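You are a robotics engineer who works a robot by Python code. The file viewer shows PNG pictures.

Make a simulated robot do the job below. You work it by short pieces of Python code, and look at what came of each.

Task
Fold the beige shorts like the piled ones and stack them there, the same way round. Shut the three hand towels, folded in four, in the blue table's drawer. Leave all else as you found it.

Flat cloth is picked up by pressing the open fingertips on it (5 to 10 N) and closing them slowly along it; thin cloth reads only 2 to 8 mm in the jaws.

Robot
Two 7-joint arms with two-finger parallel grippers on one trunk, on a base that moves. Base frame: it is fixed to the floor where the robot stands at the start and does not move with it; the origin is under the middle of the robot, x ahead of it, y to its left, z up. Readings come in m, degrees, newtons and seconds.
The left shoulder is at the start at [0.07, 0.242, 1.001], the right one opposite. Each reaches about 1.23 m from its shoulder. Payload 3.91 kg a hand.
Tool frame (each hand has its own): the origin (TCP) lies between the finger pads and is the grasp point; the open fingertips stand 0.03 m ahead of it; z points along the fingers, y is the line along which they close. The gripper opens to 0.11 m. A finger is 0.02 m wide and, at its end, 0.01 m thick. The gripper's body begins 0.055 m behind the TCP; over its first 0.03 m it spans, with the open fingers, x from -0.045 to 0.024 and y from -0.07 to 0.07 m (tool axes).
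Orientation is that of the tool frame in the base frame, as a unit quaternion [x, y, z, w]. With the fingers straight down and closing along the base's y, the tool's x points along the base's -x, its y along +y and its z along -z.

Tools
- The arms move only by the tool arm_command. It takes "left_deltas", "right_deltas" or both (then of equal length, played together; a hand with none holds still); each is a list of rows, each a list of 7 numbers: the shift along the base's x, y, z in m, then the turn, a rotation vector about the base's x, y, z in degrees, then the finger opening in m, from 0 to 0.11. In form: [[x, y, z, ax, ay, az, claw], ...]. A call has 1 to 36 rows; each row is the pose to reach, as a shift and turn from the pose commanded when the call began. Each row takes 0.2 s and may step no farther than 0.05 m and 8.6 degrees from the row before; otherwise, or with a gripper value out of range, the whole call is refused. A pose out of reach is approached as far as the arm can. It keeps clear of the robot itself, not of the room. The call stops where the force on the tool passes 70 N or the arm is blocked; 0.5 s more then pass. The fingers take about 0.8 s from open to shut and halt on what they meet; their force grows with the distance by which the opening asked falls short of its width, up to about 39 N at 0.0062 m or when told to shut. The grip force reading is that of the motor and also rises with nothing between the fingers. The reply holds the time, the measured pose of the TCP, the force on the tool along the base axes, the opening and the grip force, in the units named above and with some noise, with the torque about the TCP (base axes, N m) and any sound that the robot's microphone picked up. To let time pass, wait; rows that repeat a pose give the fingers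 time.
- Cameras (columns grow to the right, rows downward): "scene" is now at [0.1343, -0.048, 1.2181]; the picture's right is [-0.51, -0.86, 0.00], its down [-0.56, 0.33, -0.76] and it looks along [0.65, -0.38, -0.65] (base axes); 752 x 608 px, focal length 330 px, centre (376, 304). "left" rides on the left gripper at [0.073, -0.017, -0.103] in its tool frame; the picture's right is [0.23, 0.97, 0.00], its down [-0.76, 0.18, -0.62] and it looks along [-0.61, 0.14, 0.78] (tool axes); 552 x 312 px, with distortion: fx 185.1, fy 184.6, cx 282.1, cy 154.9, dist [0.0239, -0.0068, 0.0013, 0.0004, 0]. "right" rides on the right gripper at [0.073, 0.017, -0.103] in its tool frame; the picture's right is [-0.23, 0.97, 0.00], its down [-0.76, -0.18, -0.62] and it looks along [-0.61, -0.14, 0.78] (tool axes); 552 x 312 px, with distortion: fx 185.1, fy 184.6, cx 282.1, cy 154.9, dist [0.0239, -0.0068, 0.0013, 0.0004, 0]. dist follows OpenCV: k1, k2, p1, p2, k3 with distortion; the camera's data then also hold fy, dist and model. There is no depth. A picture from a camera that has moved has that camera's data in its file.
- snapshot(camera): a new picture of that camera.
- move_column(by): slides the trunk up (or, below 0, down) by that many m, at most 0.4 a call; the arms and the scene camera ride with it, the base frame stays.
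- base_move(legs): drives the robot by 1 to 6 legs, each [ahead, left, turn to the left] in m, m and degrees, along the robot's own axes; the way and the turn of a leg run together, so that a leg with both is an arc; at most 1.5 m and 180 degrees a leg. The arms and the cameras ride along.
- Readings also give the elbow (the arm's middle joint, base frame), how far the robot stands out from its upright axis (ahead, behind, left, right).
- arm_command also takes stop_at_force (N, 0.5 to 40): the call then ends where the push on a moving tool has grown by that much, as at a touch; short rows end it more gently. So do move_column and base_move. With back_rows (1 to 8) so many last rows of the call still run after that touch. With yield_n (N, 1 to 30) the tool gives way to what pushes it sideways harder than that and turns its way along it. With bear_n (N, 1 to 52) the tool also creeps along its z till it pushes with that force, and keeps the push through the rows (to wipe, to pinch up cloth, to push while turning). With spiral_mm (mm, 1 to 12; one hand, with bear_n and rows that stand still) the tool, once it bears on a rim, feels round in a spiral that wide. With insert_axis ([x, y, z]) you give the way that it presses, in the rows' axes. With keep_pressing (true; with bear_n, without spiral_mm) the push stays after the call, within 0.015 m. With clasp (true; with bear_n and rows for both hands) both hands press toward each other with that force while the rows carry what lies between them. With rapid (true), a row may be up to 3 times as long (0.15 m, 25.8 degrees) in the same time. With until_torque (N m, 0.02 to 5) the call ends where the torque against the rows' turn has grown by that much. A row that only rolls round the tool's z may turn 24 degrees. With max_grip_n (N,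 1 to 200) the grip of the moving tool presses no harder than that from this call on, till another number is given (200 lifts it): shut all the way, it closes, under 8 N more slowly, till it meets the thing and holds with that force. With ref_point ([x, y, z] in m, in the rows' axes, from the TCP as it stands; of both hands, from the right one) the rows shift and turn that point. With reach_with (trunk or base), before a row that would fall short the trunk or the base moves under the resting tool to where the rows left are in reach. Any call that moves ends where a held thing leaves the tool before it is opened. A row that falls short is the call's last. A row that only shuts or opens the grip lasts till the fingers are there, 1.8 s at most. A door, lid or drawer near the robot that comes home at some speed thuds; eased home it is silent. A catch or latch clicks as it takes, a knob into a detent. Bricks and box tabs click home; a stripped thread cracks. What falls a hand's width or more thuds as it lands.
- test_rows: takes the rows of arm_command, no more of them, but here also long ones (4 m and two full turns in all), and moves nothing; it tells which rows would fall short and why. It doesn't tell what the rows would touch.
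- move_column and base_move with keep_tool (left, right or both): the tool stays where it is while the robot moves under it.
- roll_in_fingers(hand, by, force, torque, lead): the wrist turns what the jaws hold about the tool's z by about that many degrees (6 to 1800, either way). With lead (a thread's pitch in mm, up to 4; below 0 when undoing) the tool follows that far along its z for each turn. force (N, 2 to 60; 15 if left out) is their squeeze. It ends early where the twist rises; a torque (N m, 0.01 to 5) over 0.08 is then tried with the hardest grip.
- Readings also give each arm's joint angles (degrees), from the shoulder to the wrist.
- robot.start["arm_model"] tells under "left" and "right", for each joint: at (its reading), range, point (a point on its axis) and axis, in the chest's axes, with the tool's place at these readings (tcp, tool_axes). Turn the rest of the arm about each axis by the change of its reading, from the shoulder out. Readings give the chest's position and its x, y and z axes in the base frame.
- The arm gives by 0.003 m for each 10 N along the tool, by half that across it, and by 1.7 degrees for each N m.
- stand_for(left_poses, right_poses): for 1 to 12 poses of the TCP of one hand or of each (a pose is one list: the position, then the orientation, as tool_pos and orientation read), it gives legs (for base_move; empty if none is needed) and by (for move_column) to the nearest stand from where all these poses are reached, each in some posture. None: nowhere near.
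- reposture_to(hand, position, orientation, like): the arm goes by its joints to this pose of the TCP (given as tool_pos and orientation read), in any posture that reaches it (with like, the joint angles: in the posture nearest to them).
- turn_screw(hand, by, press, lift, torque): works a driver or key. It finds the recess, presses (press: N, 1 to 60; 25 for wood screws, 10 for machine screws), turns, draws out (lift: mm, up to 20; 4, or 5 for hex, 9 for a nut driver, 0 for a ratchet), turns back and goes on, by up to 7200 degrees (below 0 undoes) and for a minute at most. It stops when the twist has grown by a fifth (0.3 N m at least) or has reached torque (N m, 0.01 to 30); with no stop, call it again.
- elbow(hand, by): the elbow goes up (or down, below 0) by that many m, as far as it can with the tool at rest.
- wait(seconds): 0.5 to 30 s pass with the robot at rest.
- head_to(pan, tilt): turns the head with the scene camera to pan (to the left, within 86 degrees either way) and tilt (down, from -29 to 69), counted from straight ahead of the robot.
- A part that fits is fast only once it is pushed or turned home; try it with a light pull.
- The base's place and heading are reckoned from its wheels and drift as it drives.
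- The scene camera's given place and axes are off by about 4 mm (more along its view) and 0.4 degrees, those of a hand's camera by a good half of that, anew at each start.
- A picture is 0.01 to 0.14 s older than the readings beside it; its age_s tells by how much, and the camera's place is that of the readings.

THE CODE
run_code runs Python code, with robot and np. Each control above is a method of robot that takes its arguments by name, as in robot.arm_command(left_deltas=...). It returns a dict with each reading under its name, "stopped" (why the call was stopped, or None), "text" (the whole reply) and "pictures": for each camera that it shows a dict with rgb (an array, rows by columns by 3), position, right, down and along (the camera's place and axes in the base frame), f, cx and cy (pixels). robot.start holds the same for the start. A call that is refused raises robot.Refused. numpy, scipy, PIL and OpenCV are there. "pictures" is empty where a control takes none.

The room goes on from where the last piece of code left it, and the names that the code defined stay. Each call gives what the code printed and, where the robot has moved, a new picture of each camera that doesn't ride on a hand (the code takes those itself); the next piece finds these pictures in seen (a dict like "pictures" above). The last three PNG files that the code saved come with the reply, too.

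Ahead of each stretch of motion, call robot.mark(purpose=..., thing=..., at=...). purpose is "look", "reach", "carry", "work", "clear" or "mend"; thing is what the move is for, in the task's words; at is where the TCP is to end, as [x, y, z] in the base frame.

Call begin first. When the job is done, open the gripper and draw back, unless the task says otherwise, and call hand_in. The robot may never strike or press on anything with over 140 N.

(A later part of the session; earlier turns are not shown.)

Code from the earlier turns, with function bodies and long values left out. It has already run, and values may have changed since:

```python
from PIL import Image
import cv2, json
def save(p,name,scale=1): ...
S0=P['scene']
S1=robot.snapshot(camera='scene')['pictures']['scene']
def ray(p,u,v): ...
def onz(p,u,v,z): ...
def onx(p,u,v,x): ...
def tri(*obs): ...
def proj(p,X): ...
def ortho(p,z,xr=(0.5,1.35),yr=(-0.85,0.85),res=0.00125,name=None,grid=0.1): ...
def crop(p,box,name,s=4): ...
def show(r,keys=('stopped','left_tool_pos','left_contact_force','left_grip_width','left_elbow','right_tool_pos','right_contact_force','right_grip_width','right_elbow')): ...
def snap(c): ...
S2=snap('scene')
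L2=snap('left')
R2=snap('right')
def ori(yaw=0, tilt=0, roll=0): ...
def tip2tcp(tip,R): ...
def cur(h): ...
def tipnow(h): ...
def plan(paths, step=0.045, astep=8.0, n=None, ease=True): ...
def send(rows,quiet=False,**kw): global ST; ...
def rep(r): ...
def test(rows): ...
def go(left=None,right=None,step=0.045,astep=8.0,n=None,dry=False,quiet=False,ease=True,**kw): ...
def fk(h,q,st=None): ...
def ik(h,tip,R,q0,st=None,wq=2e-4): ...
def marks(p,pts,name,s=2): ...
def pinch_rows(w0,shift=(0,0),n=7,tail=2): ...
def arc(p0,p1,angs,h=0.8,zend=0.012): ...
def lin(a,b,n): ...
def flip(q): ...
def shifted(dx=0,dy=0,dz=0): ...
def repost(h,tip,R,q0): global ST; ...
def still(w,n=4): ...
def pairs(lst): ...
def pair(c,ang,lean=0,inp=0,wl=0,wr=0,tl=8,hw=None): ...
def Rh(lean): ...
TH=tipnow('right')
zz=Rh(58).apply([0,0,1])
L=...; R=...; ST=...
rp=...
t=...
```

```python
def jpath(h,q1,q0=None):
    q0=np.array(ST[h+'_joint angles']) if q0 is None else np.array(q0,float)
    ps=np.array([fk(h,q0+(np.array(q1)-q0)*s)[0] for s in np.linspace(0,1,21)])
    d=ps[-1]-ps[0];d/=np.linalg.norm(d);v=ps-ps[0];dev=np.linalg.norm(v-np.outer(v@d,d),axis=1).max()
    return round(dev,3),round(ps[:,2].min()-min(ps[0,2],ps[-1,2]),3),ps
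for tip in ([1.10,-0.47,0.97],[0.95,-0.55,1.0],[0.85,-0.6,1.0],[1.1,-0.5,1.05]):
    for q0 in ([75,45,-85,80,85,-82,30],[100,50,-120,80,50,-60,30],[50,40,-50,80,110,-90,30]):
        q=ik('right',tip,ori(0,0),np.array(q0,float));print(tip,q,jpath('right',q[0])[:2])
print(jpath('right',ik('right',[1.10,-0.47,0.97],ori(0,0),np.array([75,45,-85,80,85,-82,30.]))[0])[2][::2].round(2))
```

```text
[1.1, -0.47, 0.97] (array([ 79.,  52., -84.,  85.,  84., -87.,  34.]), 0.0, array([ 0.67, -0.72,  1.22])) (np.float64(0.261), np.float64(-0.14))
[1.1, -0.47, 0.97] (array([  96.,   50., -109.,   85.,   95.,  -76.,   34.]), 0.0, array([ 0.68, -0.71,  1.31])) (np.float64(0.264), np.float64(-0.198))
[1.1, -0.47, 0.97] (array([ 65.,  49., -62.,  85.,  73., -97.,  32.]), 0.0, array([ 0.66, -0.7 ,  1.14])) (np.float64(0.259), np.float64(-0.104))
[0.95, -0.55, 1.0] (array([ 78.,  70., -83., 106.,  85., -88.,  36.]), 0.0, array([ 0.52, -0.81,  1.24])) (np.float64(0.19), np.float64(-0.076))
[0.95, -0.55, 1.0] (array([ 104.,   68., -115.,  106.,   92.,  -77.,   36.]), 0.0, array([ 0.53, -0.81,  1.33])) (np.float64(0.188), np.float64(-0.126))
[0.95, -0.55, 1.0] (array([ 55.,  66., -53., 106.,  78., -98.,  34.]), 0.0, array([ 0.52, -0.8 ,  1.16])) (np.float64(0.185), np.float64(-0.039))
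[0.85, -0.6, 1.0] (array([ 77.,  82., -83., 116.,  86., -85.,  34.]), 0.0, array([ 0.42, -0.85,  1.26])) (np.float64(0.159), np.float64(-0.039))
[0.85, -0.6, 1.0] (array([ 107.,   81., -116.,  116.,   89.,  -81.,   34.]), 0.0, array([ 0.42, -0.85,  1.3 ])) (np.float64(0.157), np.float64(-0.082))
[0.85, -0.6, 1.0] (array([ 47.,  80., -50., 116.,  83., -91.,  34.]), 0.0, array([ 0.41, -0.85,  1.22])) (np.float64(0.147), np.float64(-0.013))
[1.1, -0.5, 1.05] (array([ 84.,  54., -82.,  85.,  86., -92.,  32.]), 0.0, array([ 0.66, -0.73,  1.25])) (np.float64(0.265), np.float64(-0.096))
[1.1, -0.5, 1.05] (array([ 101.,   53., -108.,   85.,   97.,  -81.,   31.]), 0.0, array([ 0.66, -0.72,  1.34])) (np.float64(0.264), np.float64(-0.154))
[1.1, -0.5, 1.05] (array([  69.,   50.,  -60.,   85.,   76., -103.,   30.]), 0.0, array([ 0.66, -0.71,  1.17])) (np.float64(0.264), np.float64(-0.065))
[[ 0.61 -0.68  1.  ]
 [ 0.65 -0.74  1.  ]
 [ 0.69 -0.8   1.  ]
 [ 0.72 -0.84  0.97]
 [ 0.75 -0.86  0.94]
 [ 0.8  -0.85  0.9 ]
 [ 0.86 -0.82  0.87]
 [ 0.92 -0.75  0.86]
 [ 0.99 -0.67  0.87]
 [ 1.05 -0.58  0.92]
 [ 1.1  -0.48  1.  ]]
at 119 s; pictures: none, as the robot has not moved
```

```python
repost('right',[0.90,-0.57,1.01],ori(0,0),[55,72,-55,110,80,-95,34])
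rp=[([1.10,-0.47,0.97],ori(0,0),0.045)]
t=go(right=rp,dry=True)
if 'every row' in t['text']:
    r=go(right=rp);print(ST['right_joint angles'])
    ST=robot.head_to(pan=0,tilt=48)
    S=snap('scene');R=snap('right');L=snap('left')
    save(R,'a.png',2);save(L,'b.png',2)
    ortho(R,0.82,xr=(1.02,1.40),yr=(-0.66,-0.3),res=0.0004,name='c.png',grid=0.05)
```

```text
t124.6 stop=None
  l tip [0.9294, 0.3005, 1.0499] F [0.1, 0.1, 0.0] w 0.0500 g 0 el [0.555, 0.642, 1.24]
  r tip [0.8999, -0.5697, 1.0093] F [0.3, -0.1, 0.1] w 0.0457 g 0 el [0.467, -0.832, 1.198]
[55.5, 73.9, -55.0, 112.9, 82.1, -94.7, 35.9]
6 rows
TEST every row is in reach
t126.8 stop=None
  l tip [0.9295, 0.3015, 1.0493] F [-0.1, 0.2, -0.3] w 0.0500 g 0 el [0.554, 0.643, 1.24]
  r tip [1.1008, -0.4702, 0.9698] F [0.1, 0.2, -0.1] w 0.0457 g 0 el [0.654, -0.708, 1.129]
   ["right joints allow a turn about the tool's z of: [150.0, -200.0]"]
[63.7, 49.0, -59.0, 87.5, 72.2, -98.9, 32.5]
at 128 s; pictures: scene, a.png, b.png, c.png
```

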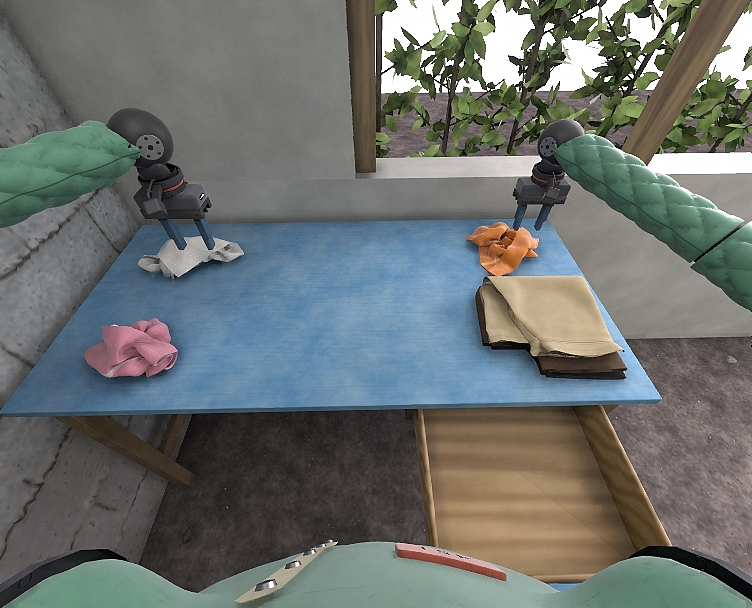

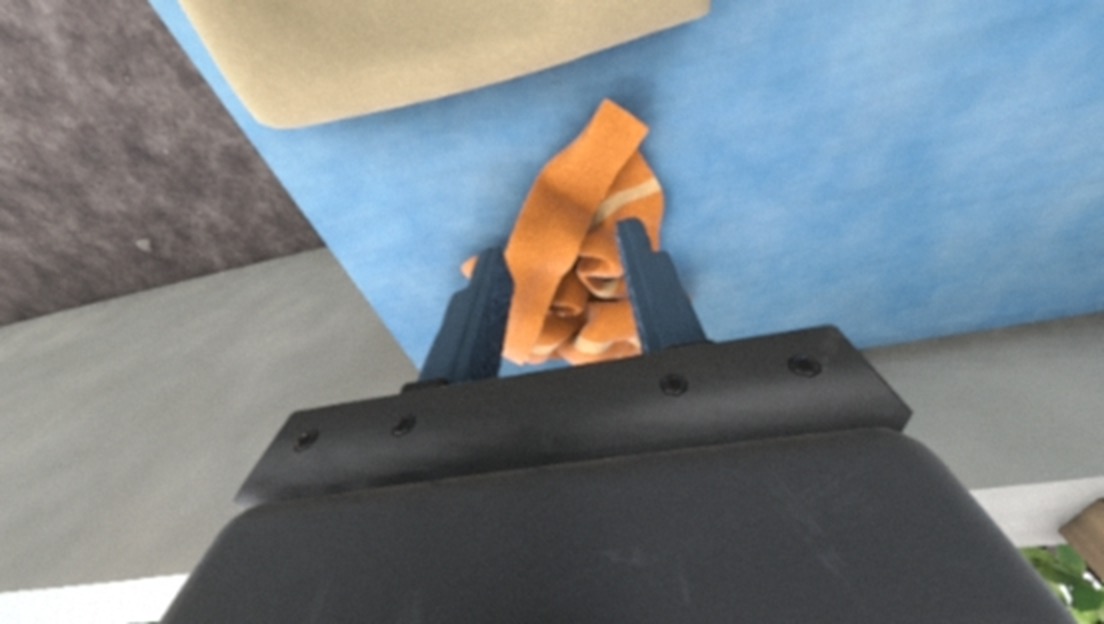

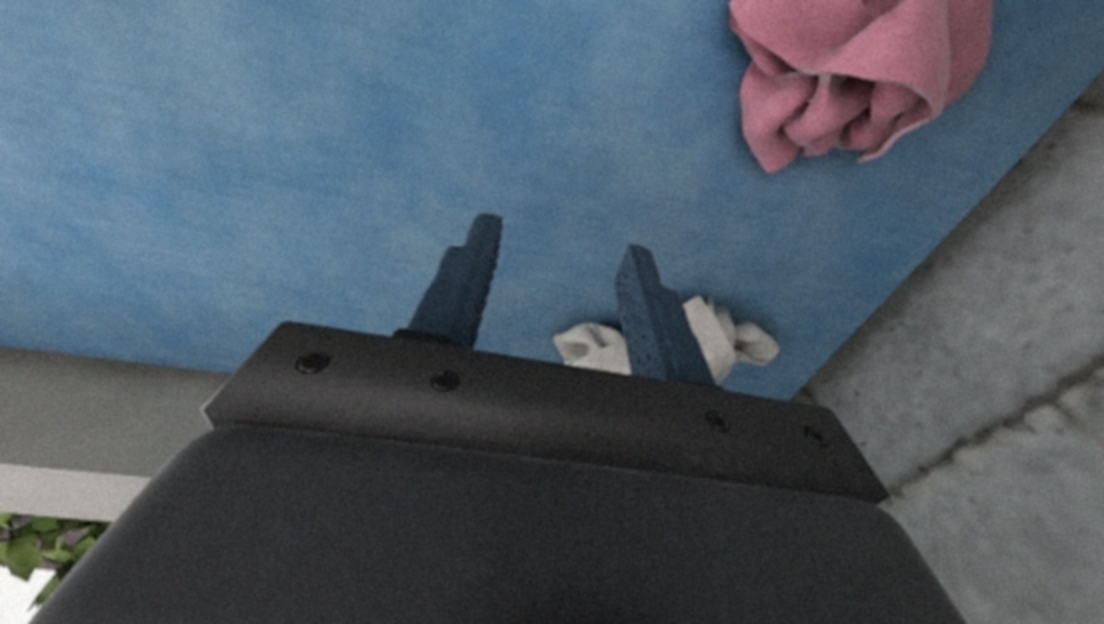

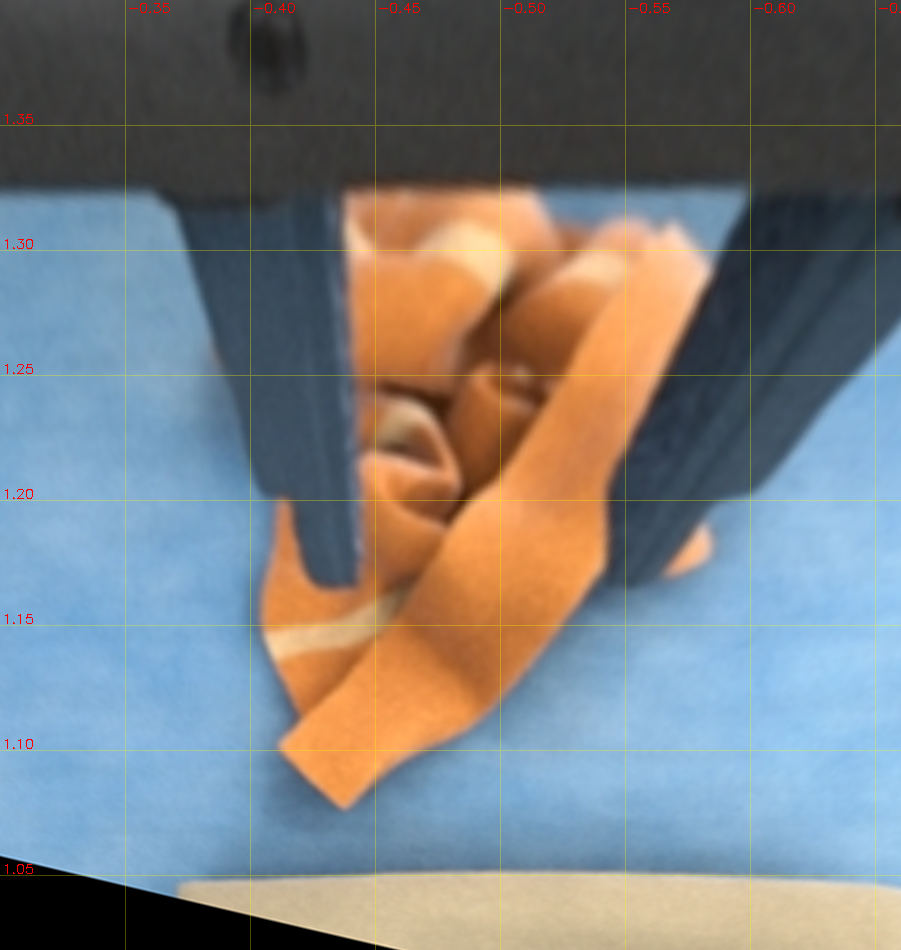

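```python
def tile(items,name,cols=2,size=640):
    ims=[]
    for p,c,rad in items:
        u,v=proj(p,c);d=np.linalg.norm(np.array(c)-p['position']);h=int(rad*p['f']/d*1.15)
        ims.append(Image.fromarray(p['rgb']).crop((int(u-h),int(v-h),int(u+h),int(v+h))).resize((size,size),Image.BICUBIC))
    rows=(len(ims)+cols-1)//cols;im=Image.new('RGB',(cols*size,rows*size))
    for i,x in enumerate(ims): im.paste(x,((i%cols)*size,(i//cols)*size))
    im.save(name)
c=[1.2,-0.49,0.83]
tile([(S2,c,0.16),(R2,c,0.16),(R,c,0.17),(S0,c,0.16),(S,c,0.16),(L2,c,0.17)],'a.png',3,500)
```

```text
at 128 s; pictures: a.png
```

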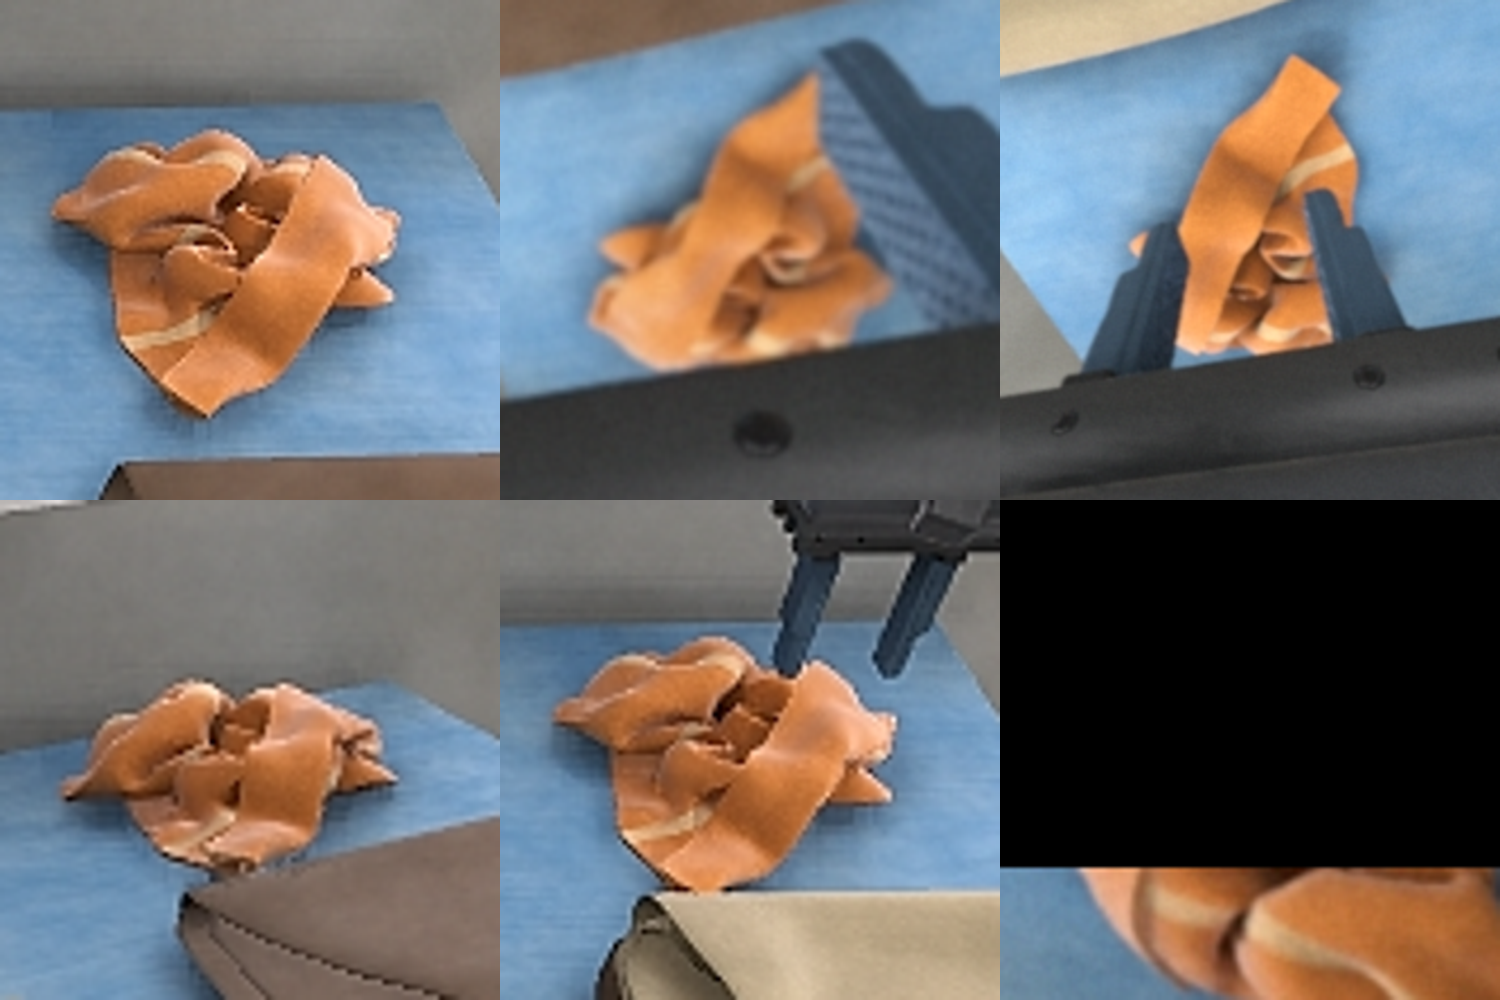

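```python
def zoom(p,c,half,name,s=12):
    u,v=np.round(proj(p,c)).astype(int) if len(c)==3 else c
    x0,y0=u-half,v-half
    im=np.array(Image.fromarray(p['rgb']).crop((x0,y0,x0+2*half,y0+2*half)).resize((2*half*s,2*half*s),Image.BICUBIC))
    st=10 if half<=60 else 20
    for a in range((x0//st+1)*st,x0+2*half,st):
        j=int((a-x0+.5)*s);cv2.line(im,(j,0),(j,8),(255,0,0),1);cv2.putText(im,str(a),(j-14,22),0,0.45,(255,0,0),1)
        for b in range((y0//st+1)*st,y0+2*half,st): cv2.circle(im,(j,int((b-y0+.5)*s)),1,(255,255,0),-1)
    for b in range((y0//st+1)*st,y0+2*half,st):
        i=int((b-y0+.5)*s);cv2.line(im,(0,i),(8,i),(255,0,0),1);cv2.putText(im,str(b),(10,i+5),0,0.45,(255,0,0),1)
    if name: Image.fromarray(im).save(name)
    return im
def zooms(items,name):
    ims=[zoom(p,c,h,None,max(1,int(round(750/(2*h))))) for p,c,h in items];H=max(i.shape[0] for i in ims)
    Image.fromarray(np.hstack([np.pad(i,((0,H-i.shape[0]),(0,4),(0,0))) for i in ims])).save(name)
c=[1.11,-0.43,0.815]
zooms([(S,c,25),(R,c,37)],'a.png');zooms([(S2,c,25),(S1,c,25)],'b.png')
```

```text
at 128 s; pictures: a.png, b.png
```

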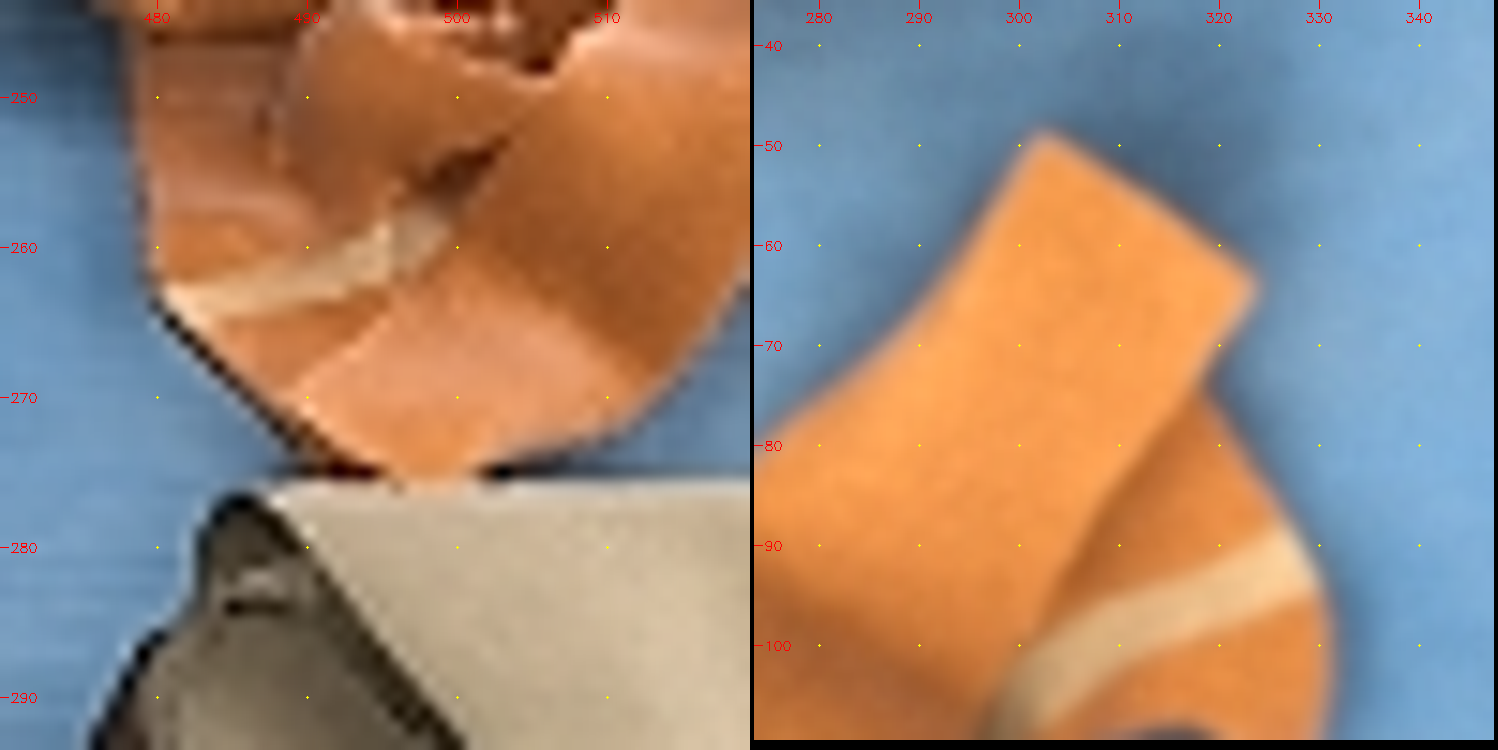

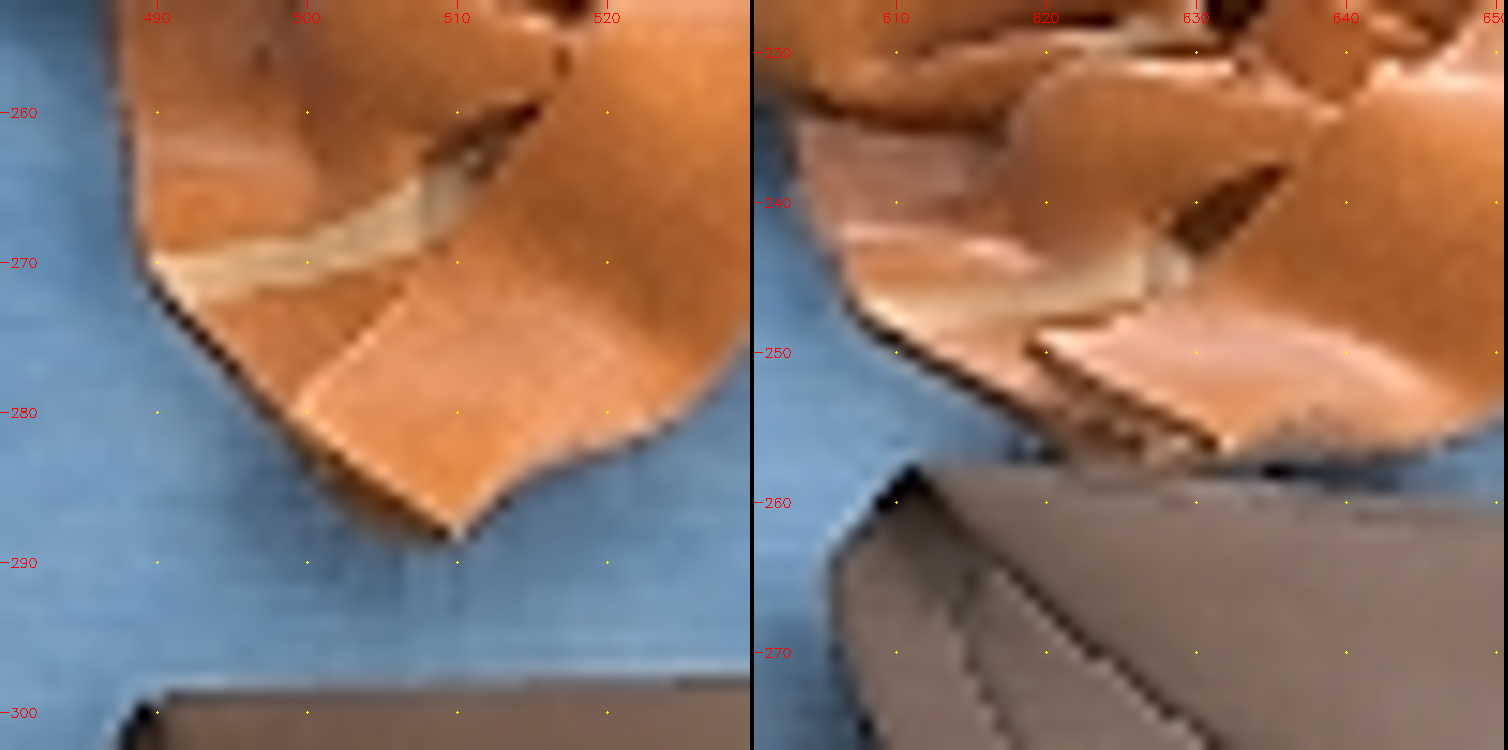

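```python
print('A',tri((S,489,269.5),(R,324,64)),tri((S2,499,279.7),(R,324,64)),tri((S1,619,249),(R,324,64)))
print('F',tri((S2,510,288),(R,302.5,48.5)),tri((S1,632,256),(R,302.5,48.5)))
print('stripe',tri((S,480.5,264),(R,329,91)),tri((S2,490,271),(R,329,91)))
```

```text
A (array([ 1.1018, -0.4104,  0.8216]), [0.0008, 0.0008]) (array([ 1.1017, -0.411 ,  0.8182]), [0.0005, 0.0005]) (array([ 1.1022, -0.4089,  0.8235]), [0.0028, 0.0028])
F (array([ 1.0774, -0.4367,  0.8119]), [0.0001, 0.0001]) (array([ 1.0778, -0.4346,  0.8182]), [0.0027, 0.0027])
stripe (array([ 1.1514, -0.4017,  0.7982]), [0.0018, 0.0018]) (array([ 1.1501, -0.4028,  0.7994]), [0.0007, 0.0007])
at 128 s; pictures: none, as the robot has not moved
```

```python
G=np.array([1.102,-0.433,0.8065])
robot.mark(purpose='reach',thing='hand towels',at=(G+[0,0,0.03]).tolist())
r=go(right=[(G+[0,-0.005,0.07],ori(-36,0),0.055),(G,ori(-44,0),0.055)],step=0.035)
R=snap('right');save(R,'a.png',2)
```

```text
t130.1 stop=None
  l tip [0.9291, 0.3017, 1.0496] F [-0.1, 0.2, -0.3] w 0.0500 g 0 el [0.554, 0.643, 1.241]
  r tip [1.1016, -0.4328, 0.8065] F [0.2, -0.1, 0.3] w 0.0537 g 0 el [0.651, -0.668, 1.05]
   ["right joints allow a turn about the tool's z of: [100.0, -250.0]"]
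at 130 s; pictures: scene, a.png
```

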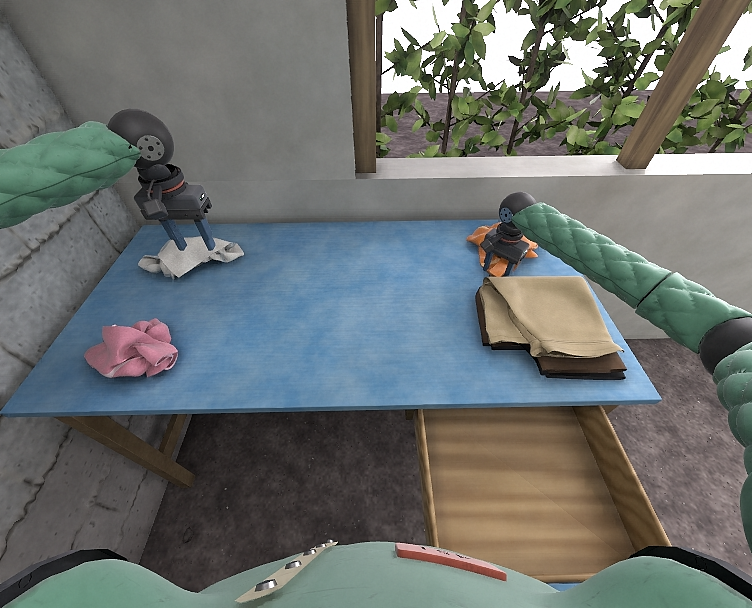

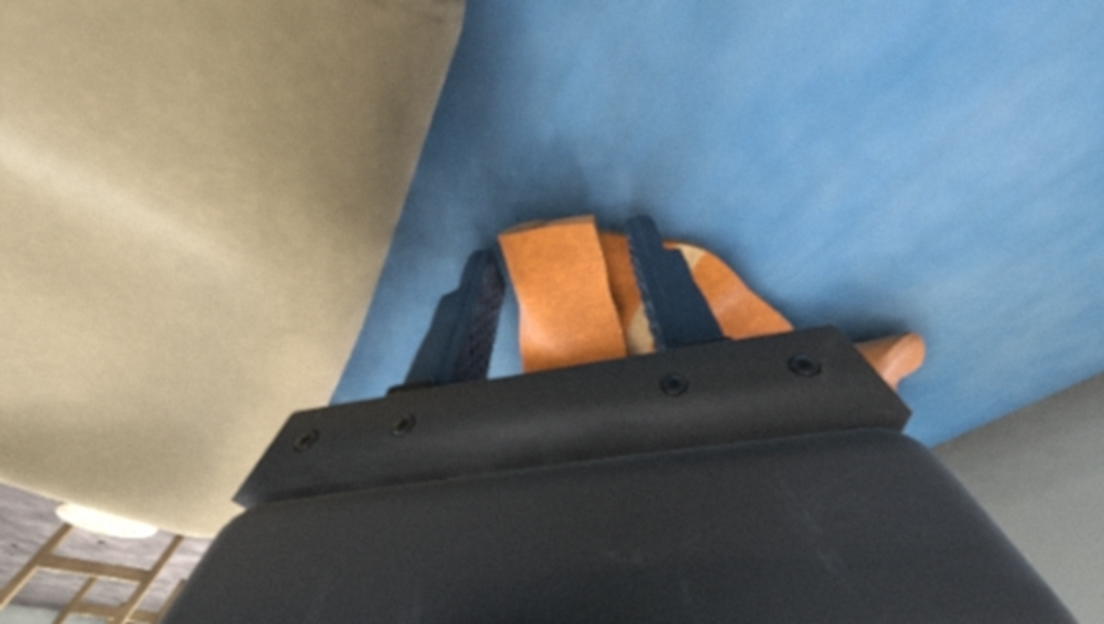

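```python
r=send({'right':pinch_rows(0.055,n=5,tail=2)})
R=snap('right');save(R,'a.png',2)
robot.mark(purpose='carry',thing='hand towels',at=[1.0,-0.1,1.42])
r=go(right=[(G+[0.02,0.01,0.05],ori(-44,0),0),(G+[0.05,0.04,0.16],ori(-40,0),0)],step=0.035)
R=snap('right');save(R,'b.png',2);S=snap('scene');crop(S,(400,120,620,320),'c.png',5)
```

```text
t137.5 stop=None
  l tip [0.9294, 0.3017, 1.0493] F [-0.3, 0.3, -0.3] w 0.0500 g 0 el [0.554, 0.643, 1.24]
  r tip [1.1016, -0.433, 0.807] F [0.0, -0.1, 0.7] w 0.0066 g 14 el [0.65, -0.669, 1.049]
   ["right joints allow a turn about the tool's z of: [100.0, -250.0]"]
t139.1 stop=None
  l tip [0.9295, 0.3017, 1.0493] F [0.0, 0.2, -0.3] w 0.0500 g 0 el [0.554, 0.643, 1.24]
  r tip [1.1526, -0.3922, 0.966] F [0.5, -0.5, 0.0] w 0.0066 g 14 el [0.712, -0.636, 1.109]
   ["right joints allow a turn about the tool's z of: [110.0, -240.0]"]
at 139 s; pictures: scene, a.png, b.png, c.png
```

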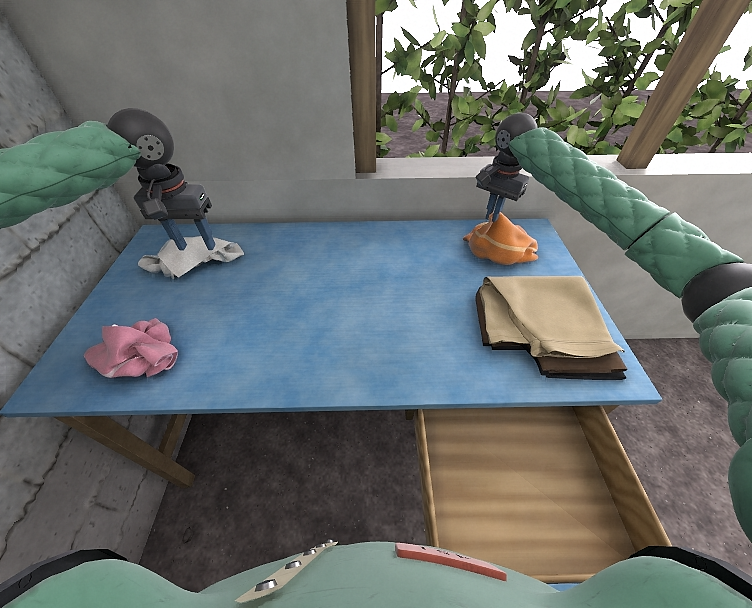

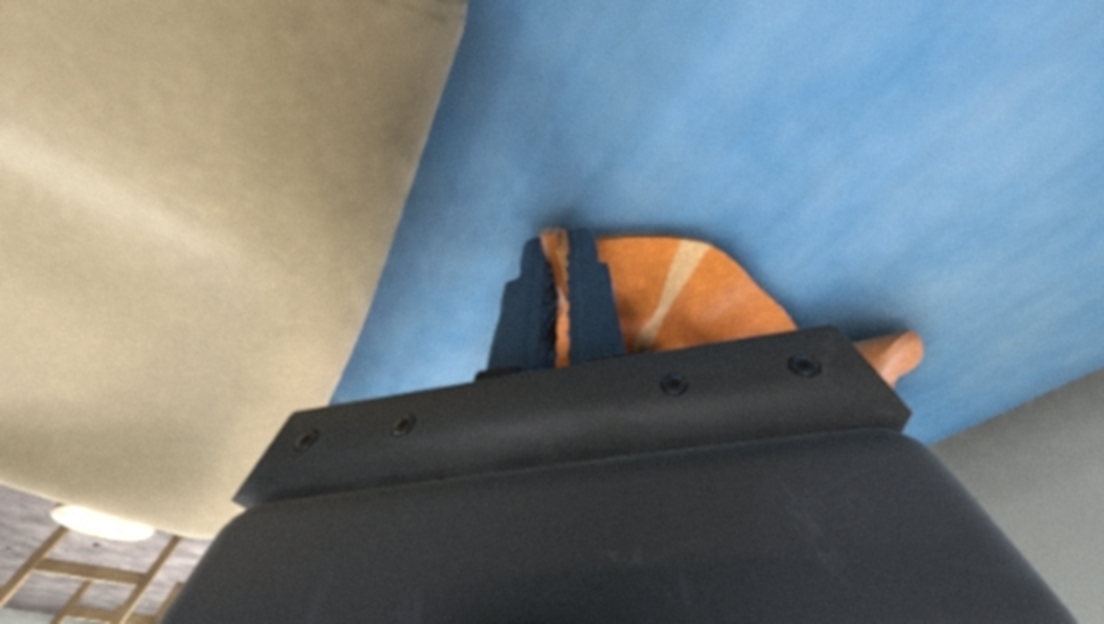

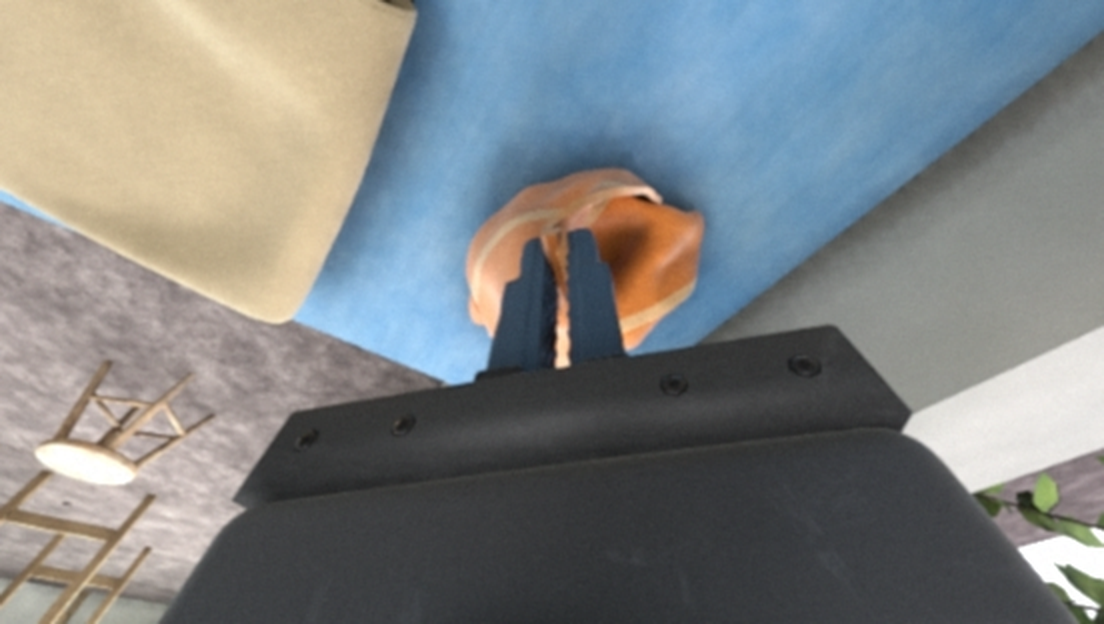

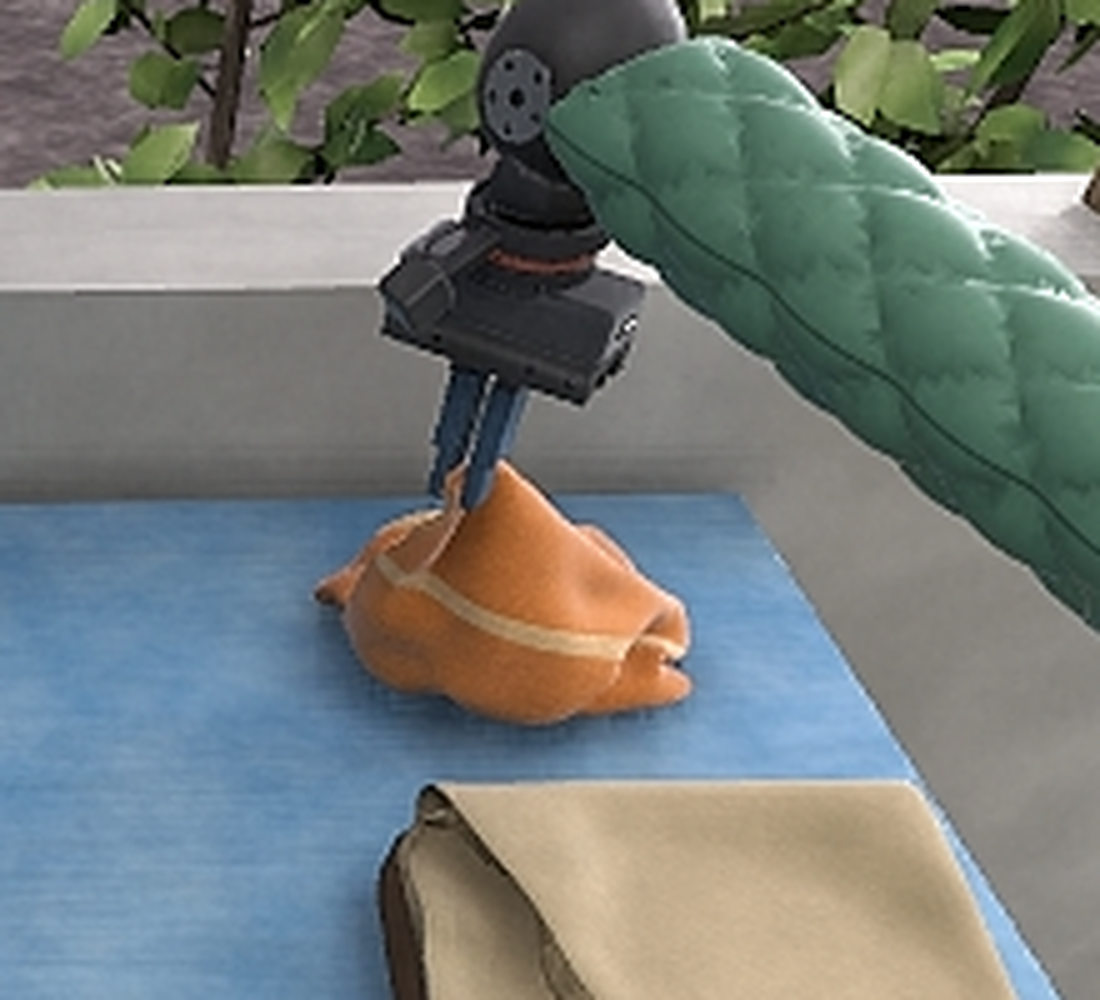

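```python
rp=[([1.17,-0.33,1.12],ori(-15,0),0),([1.08,-0.2,1.32],ori(40,8),0),([0.92,-0.10,1.40],ori(90,15),0)]
lp=[([0.93,0.28,1.06],ori(-25,15),0.05),([0.92,0.24,1.08],ori(-55,45),0.05),([0.90,0.20,1.08],ori(-80,75),0.05)]
t=go(lp,rp,step=0.04,dry=True)
if 'every row' in t['text']:
    r=go(lp,rp,step=0.04);print(ST['left_joint angles'],ST['right_joint angles'])
    S=snap('scene');L=snap('left');R=snap('right')
    crop(S,(270,50,490,350),'c.png',4);save(L,'a.png',2);save(R,'b.png',2)
```

```text
19 rows
TEST every row is in reach
t144.1 stop=None
  l tip [0.9003, 0.1995, 1.0807] F [0.5, 2.2, -2.2] w 0.0500 g 0 el [0.438, 0.682, 1.197]
  r tip [0.9199, -0.0999, 1.4] F [0.6, -0.1, -0.4] w 0.0064 g 13 el [0.772, -0.579, 1.379]
   ["left joints allow a turn about the tool's z of: [120.0, -260.0]", "right joints allow a turn about the tool's z of: [220.0, -160.0]"]
[52.1, 76.4, -62.7, 116.1, 151.2, -42.1, -81.1] [100.0, 32.1, -64.6, 102.7, 109.8, -102.7, -12.4]
at 144 s; pictures: scene, c.png, a.png, b.png
```

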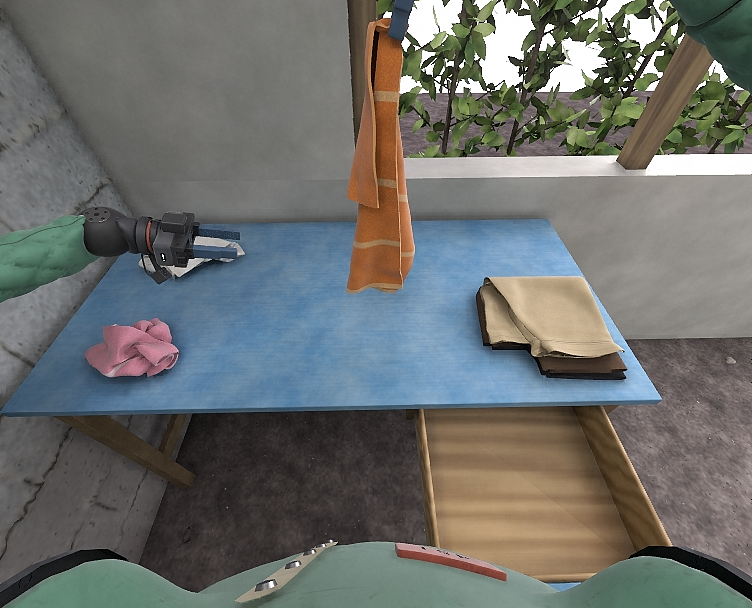

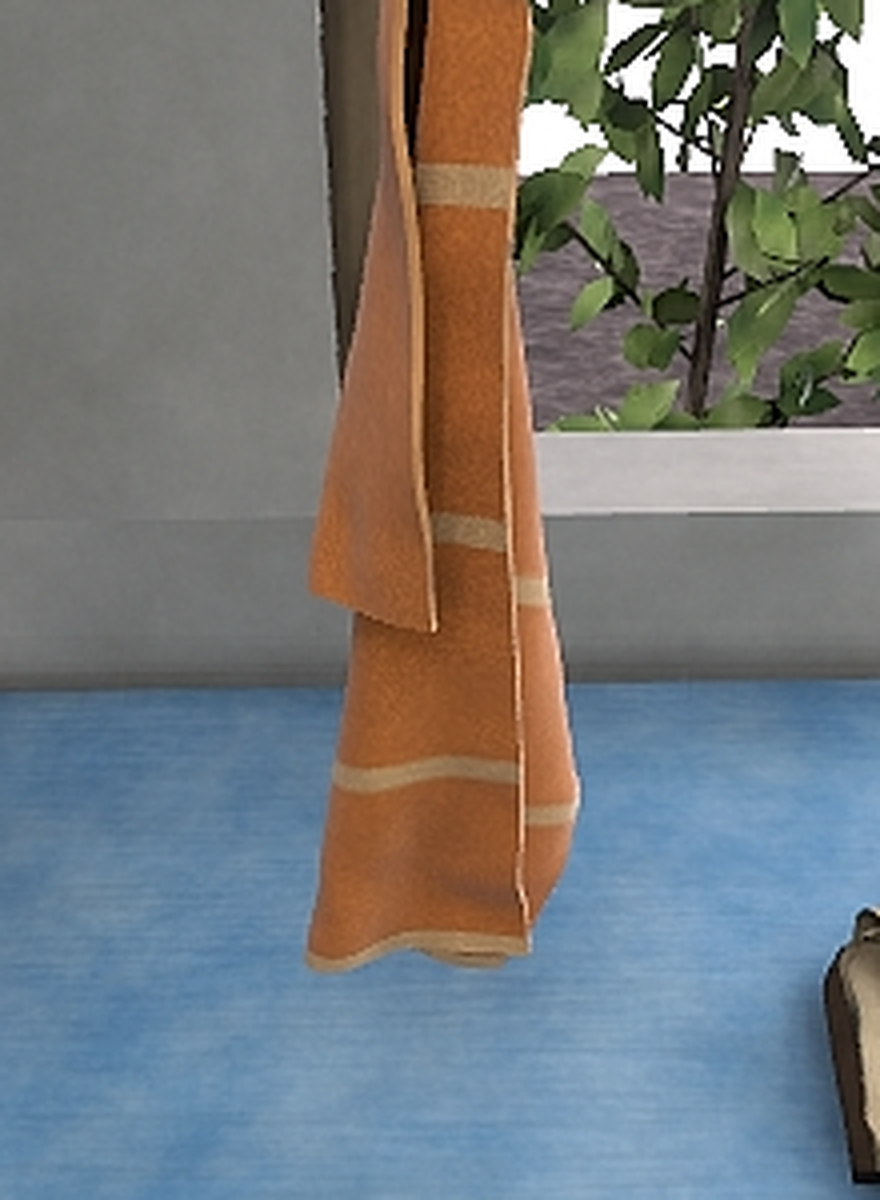

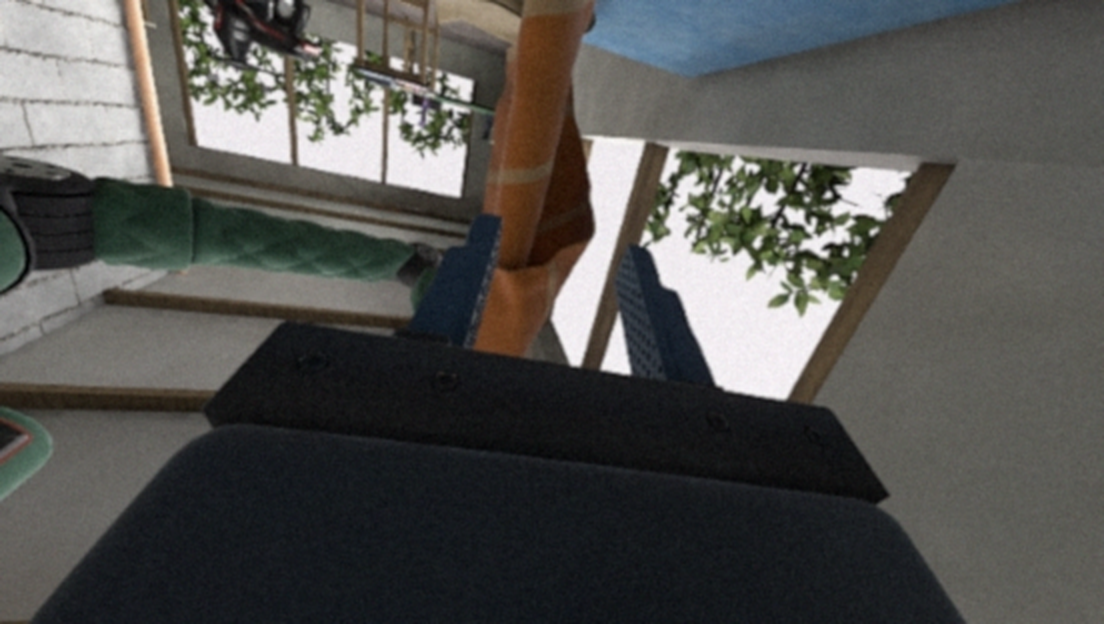

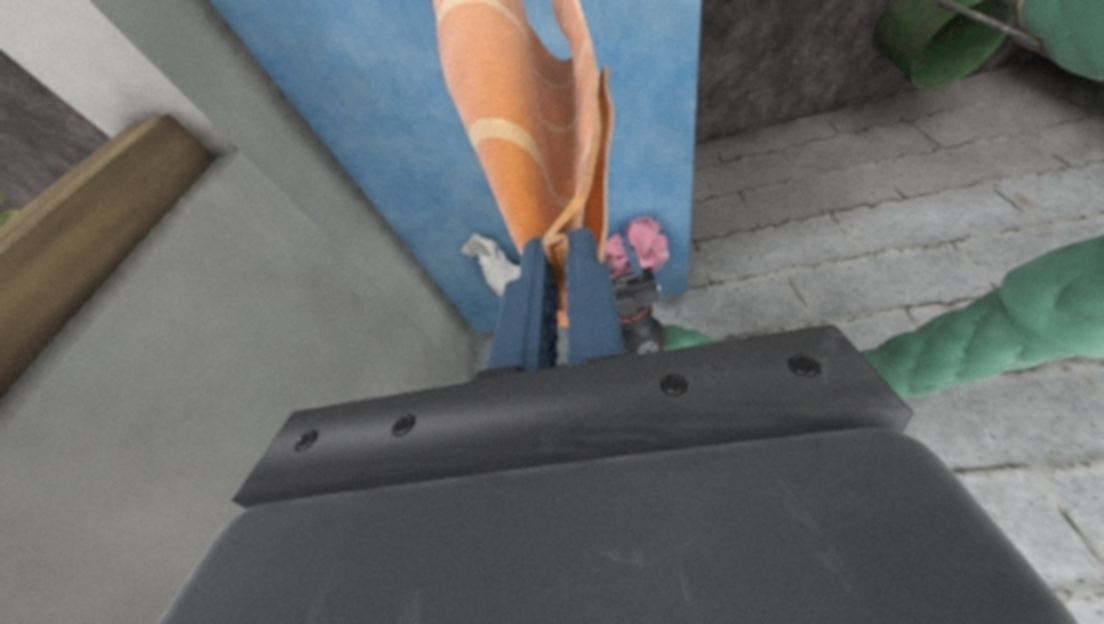

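```python
zooms([(S,(380,200),45),(R,(285,55),55)],'a.png')
zooms([(S,(380,270),45),(L,(262,130),55)],'b.png')
```

```text
at 144 s; pictures: a.png, b.png
```

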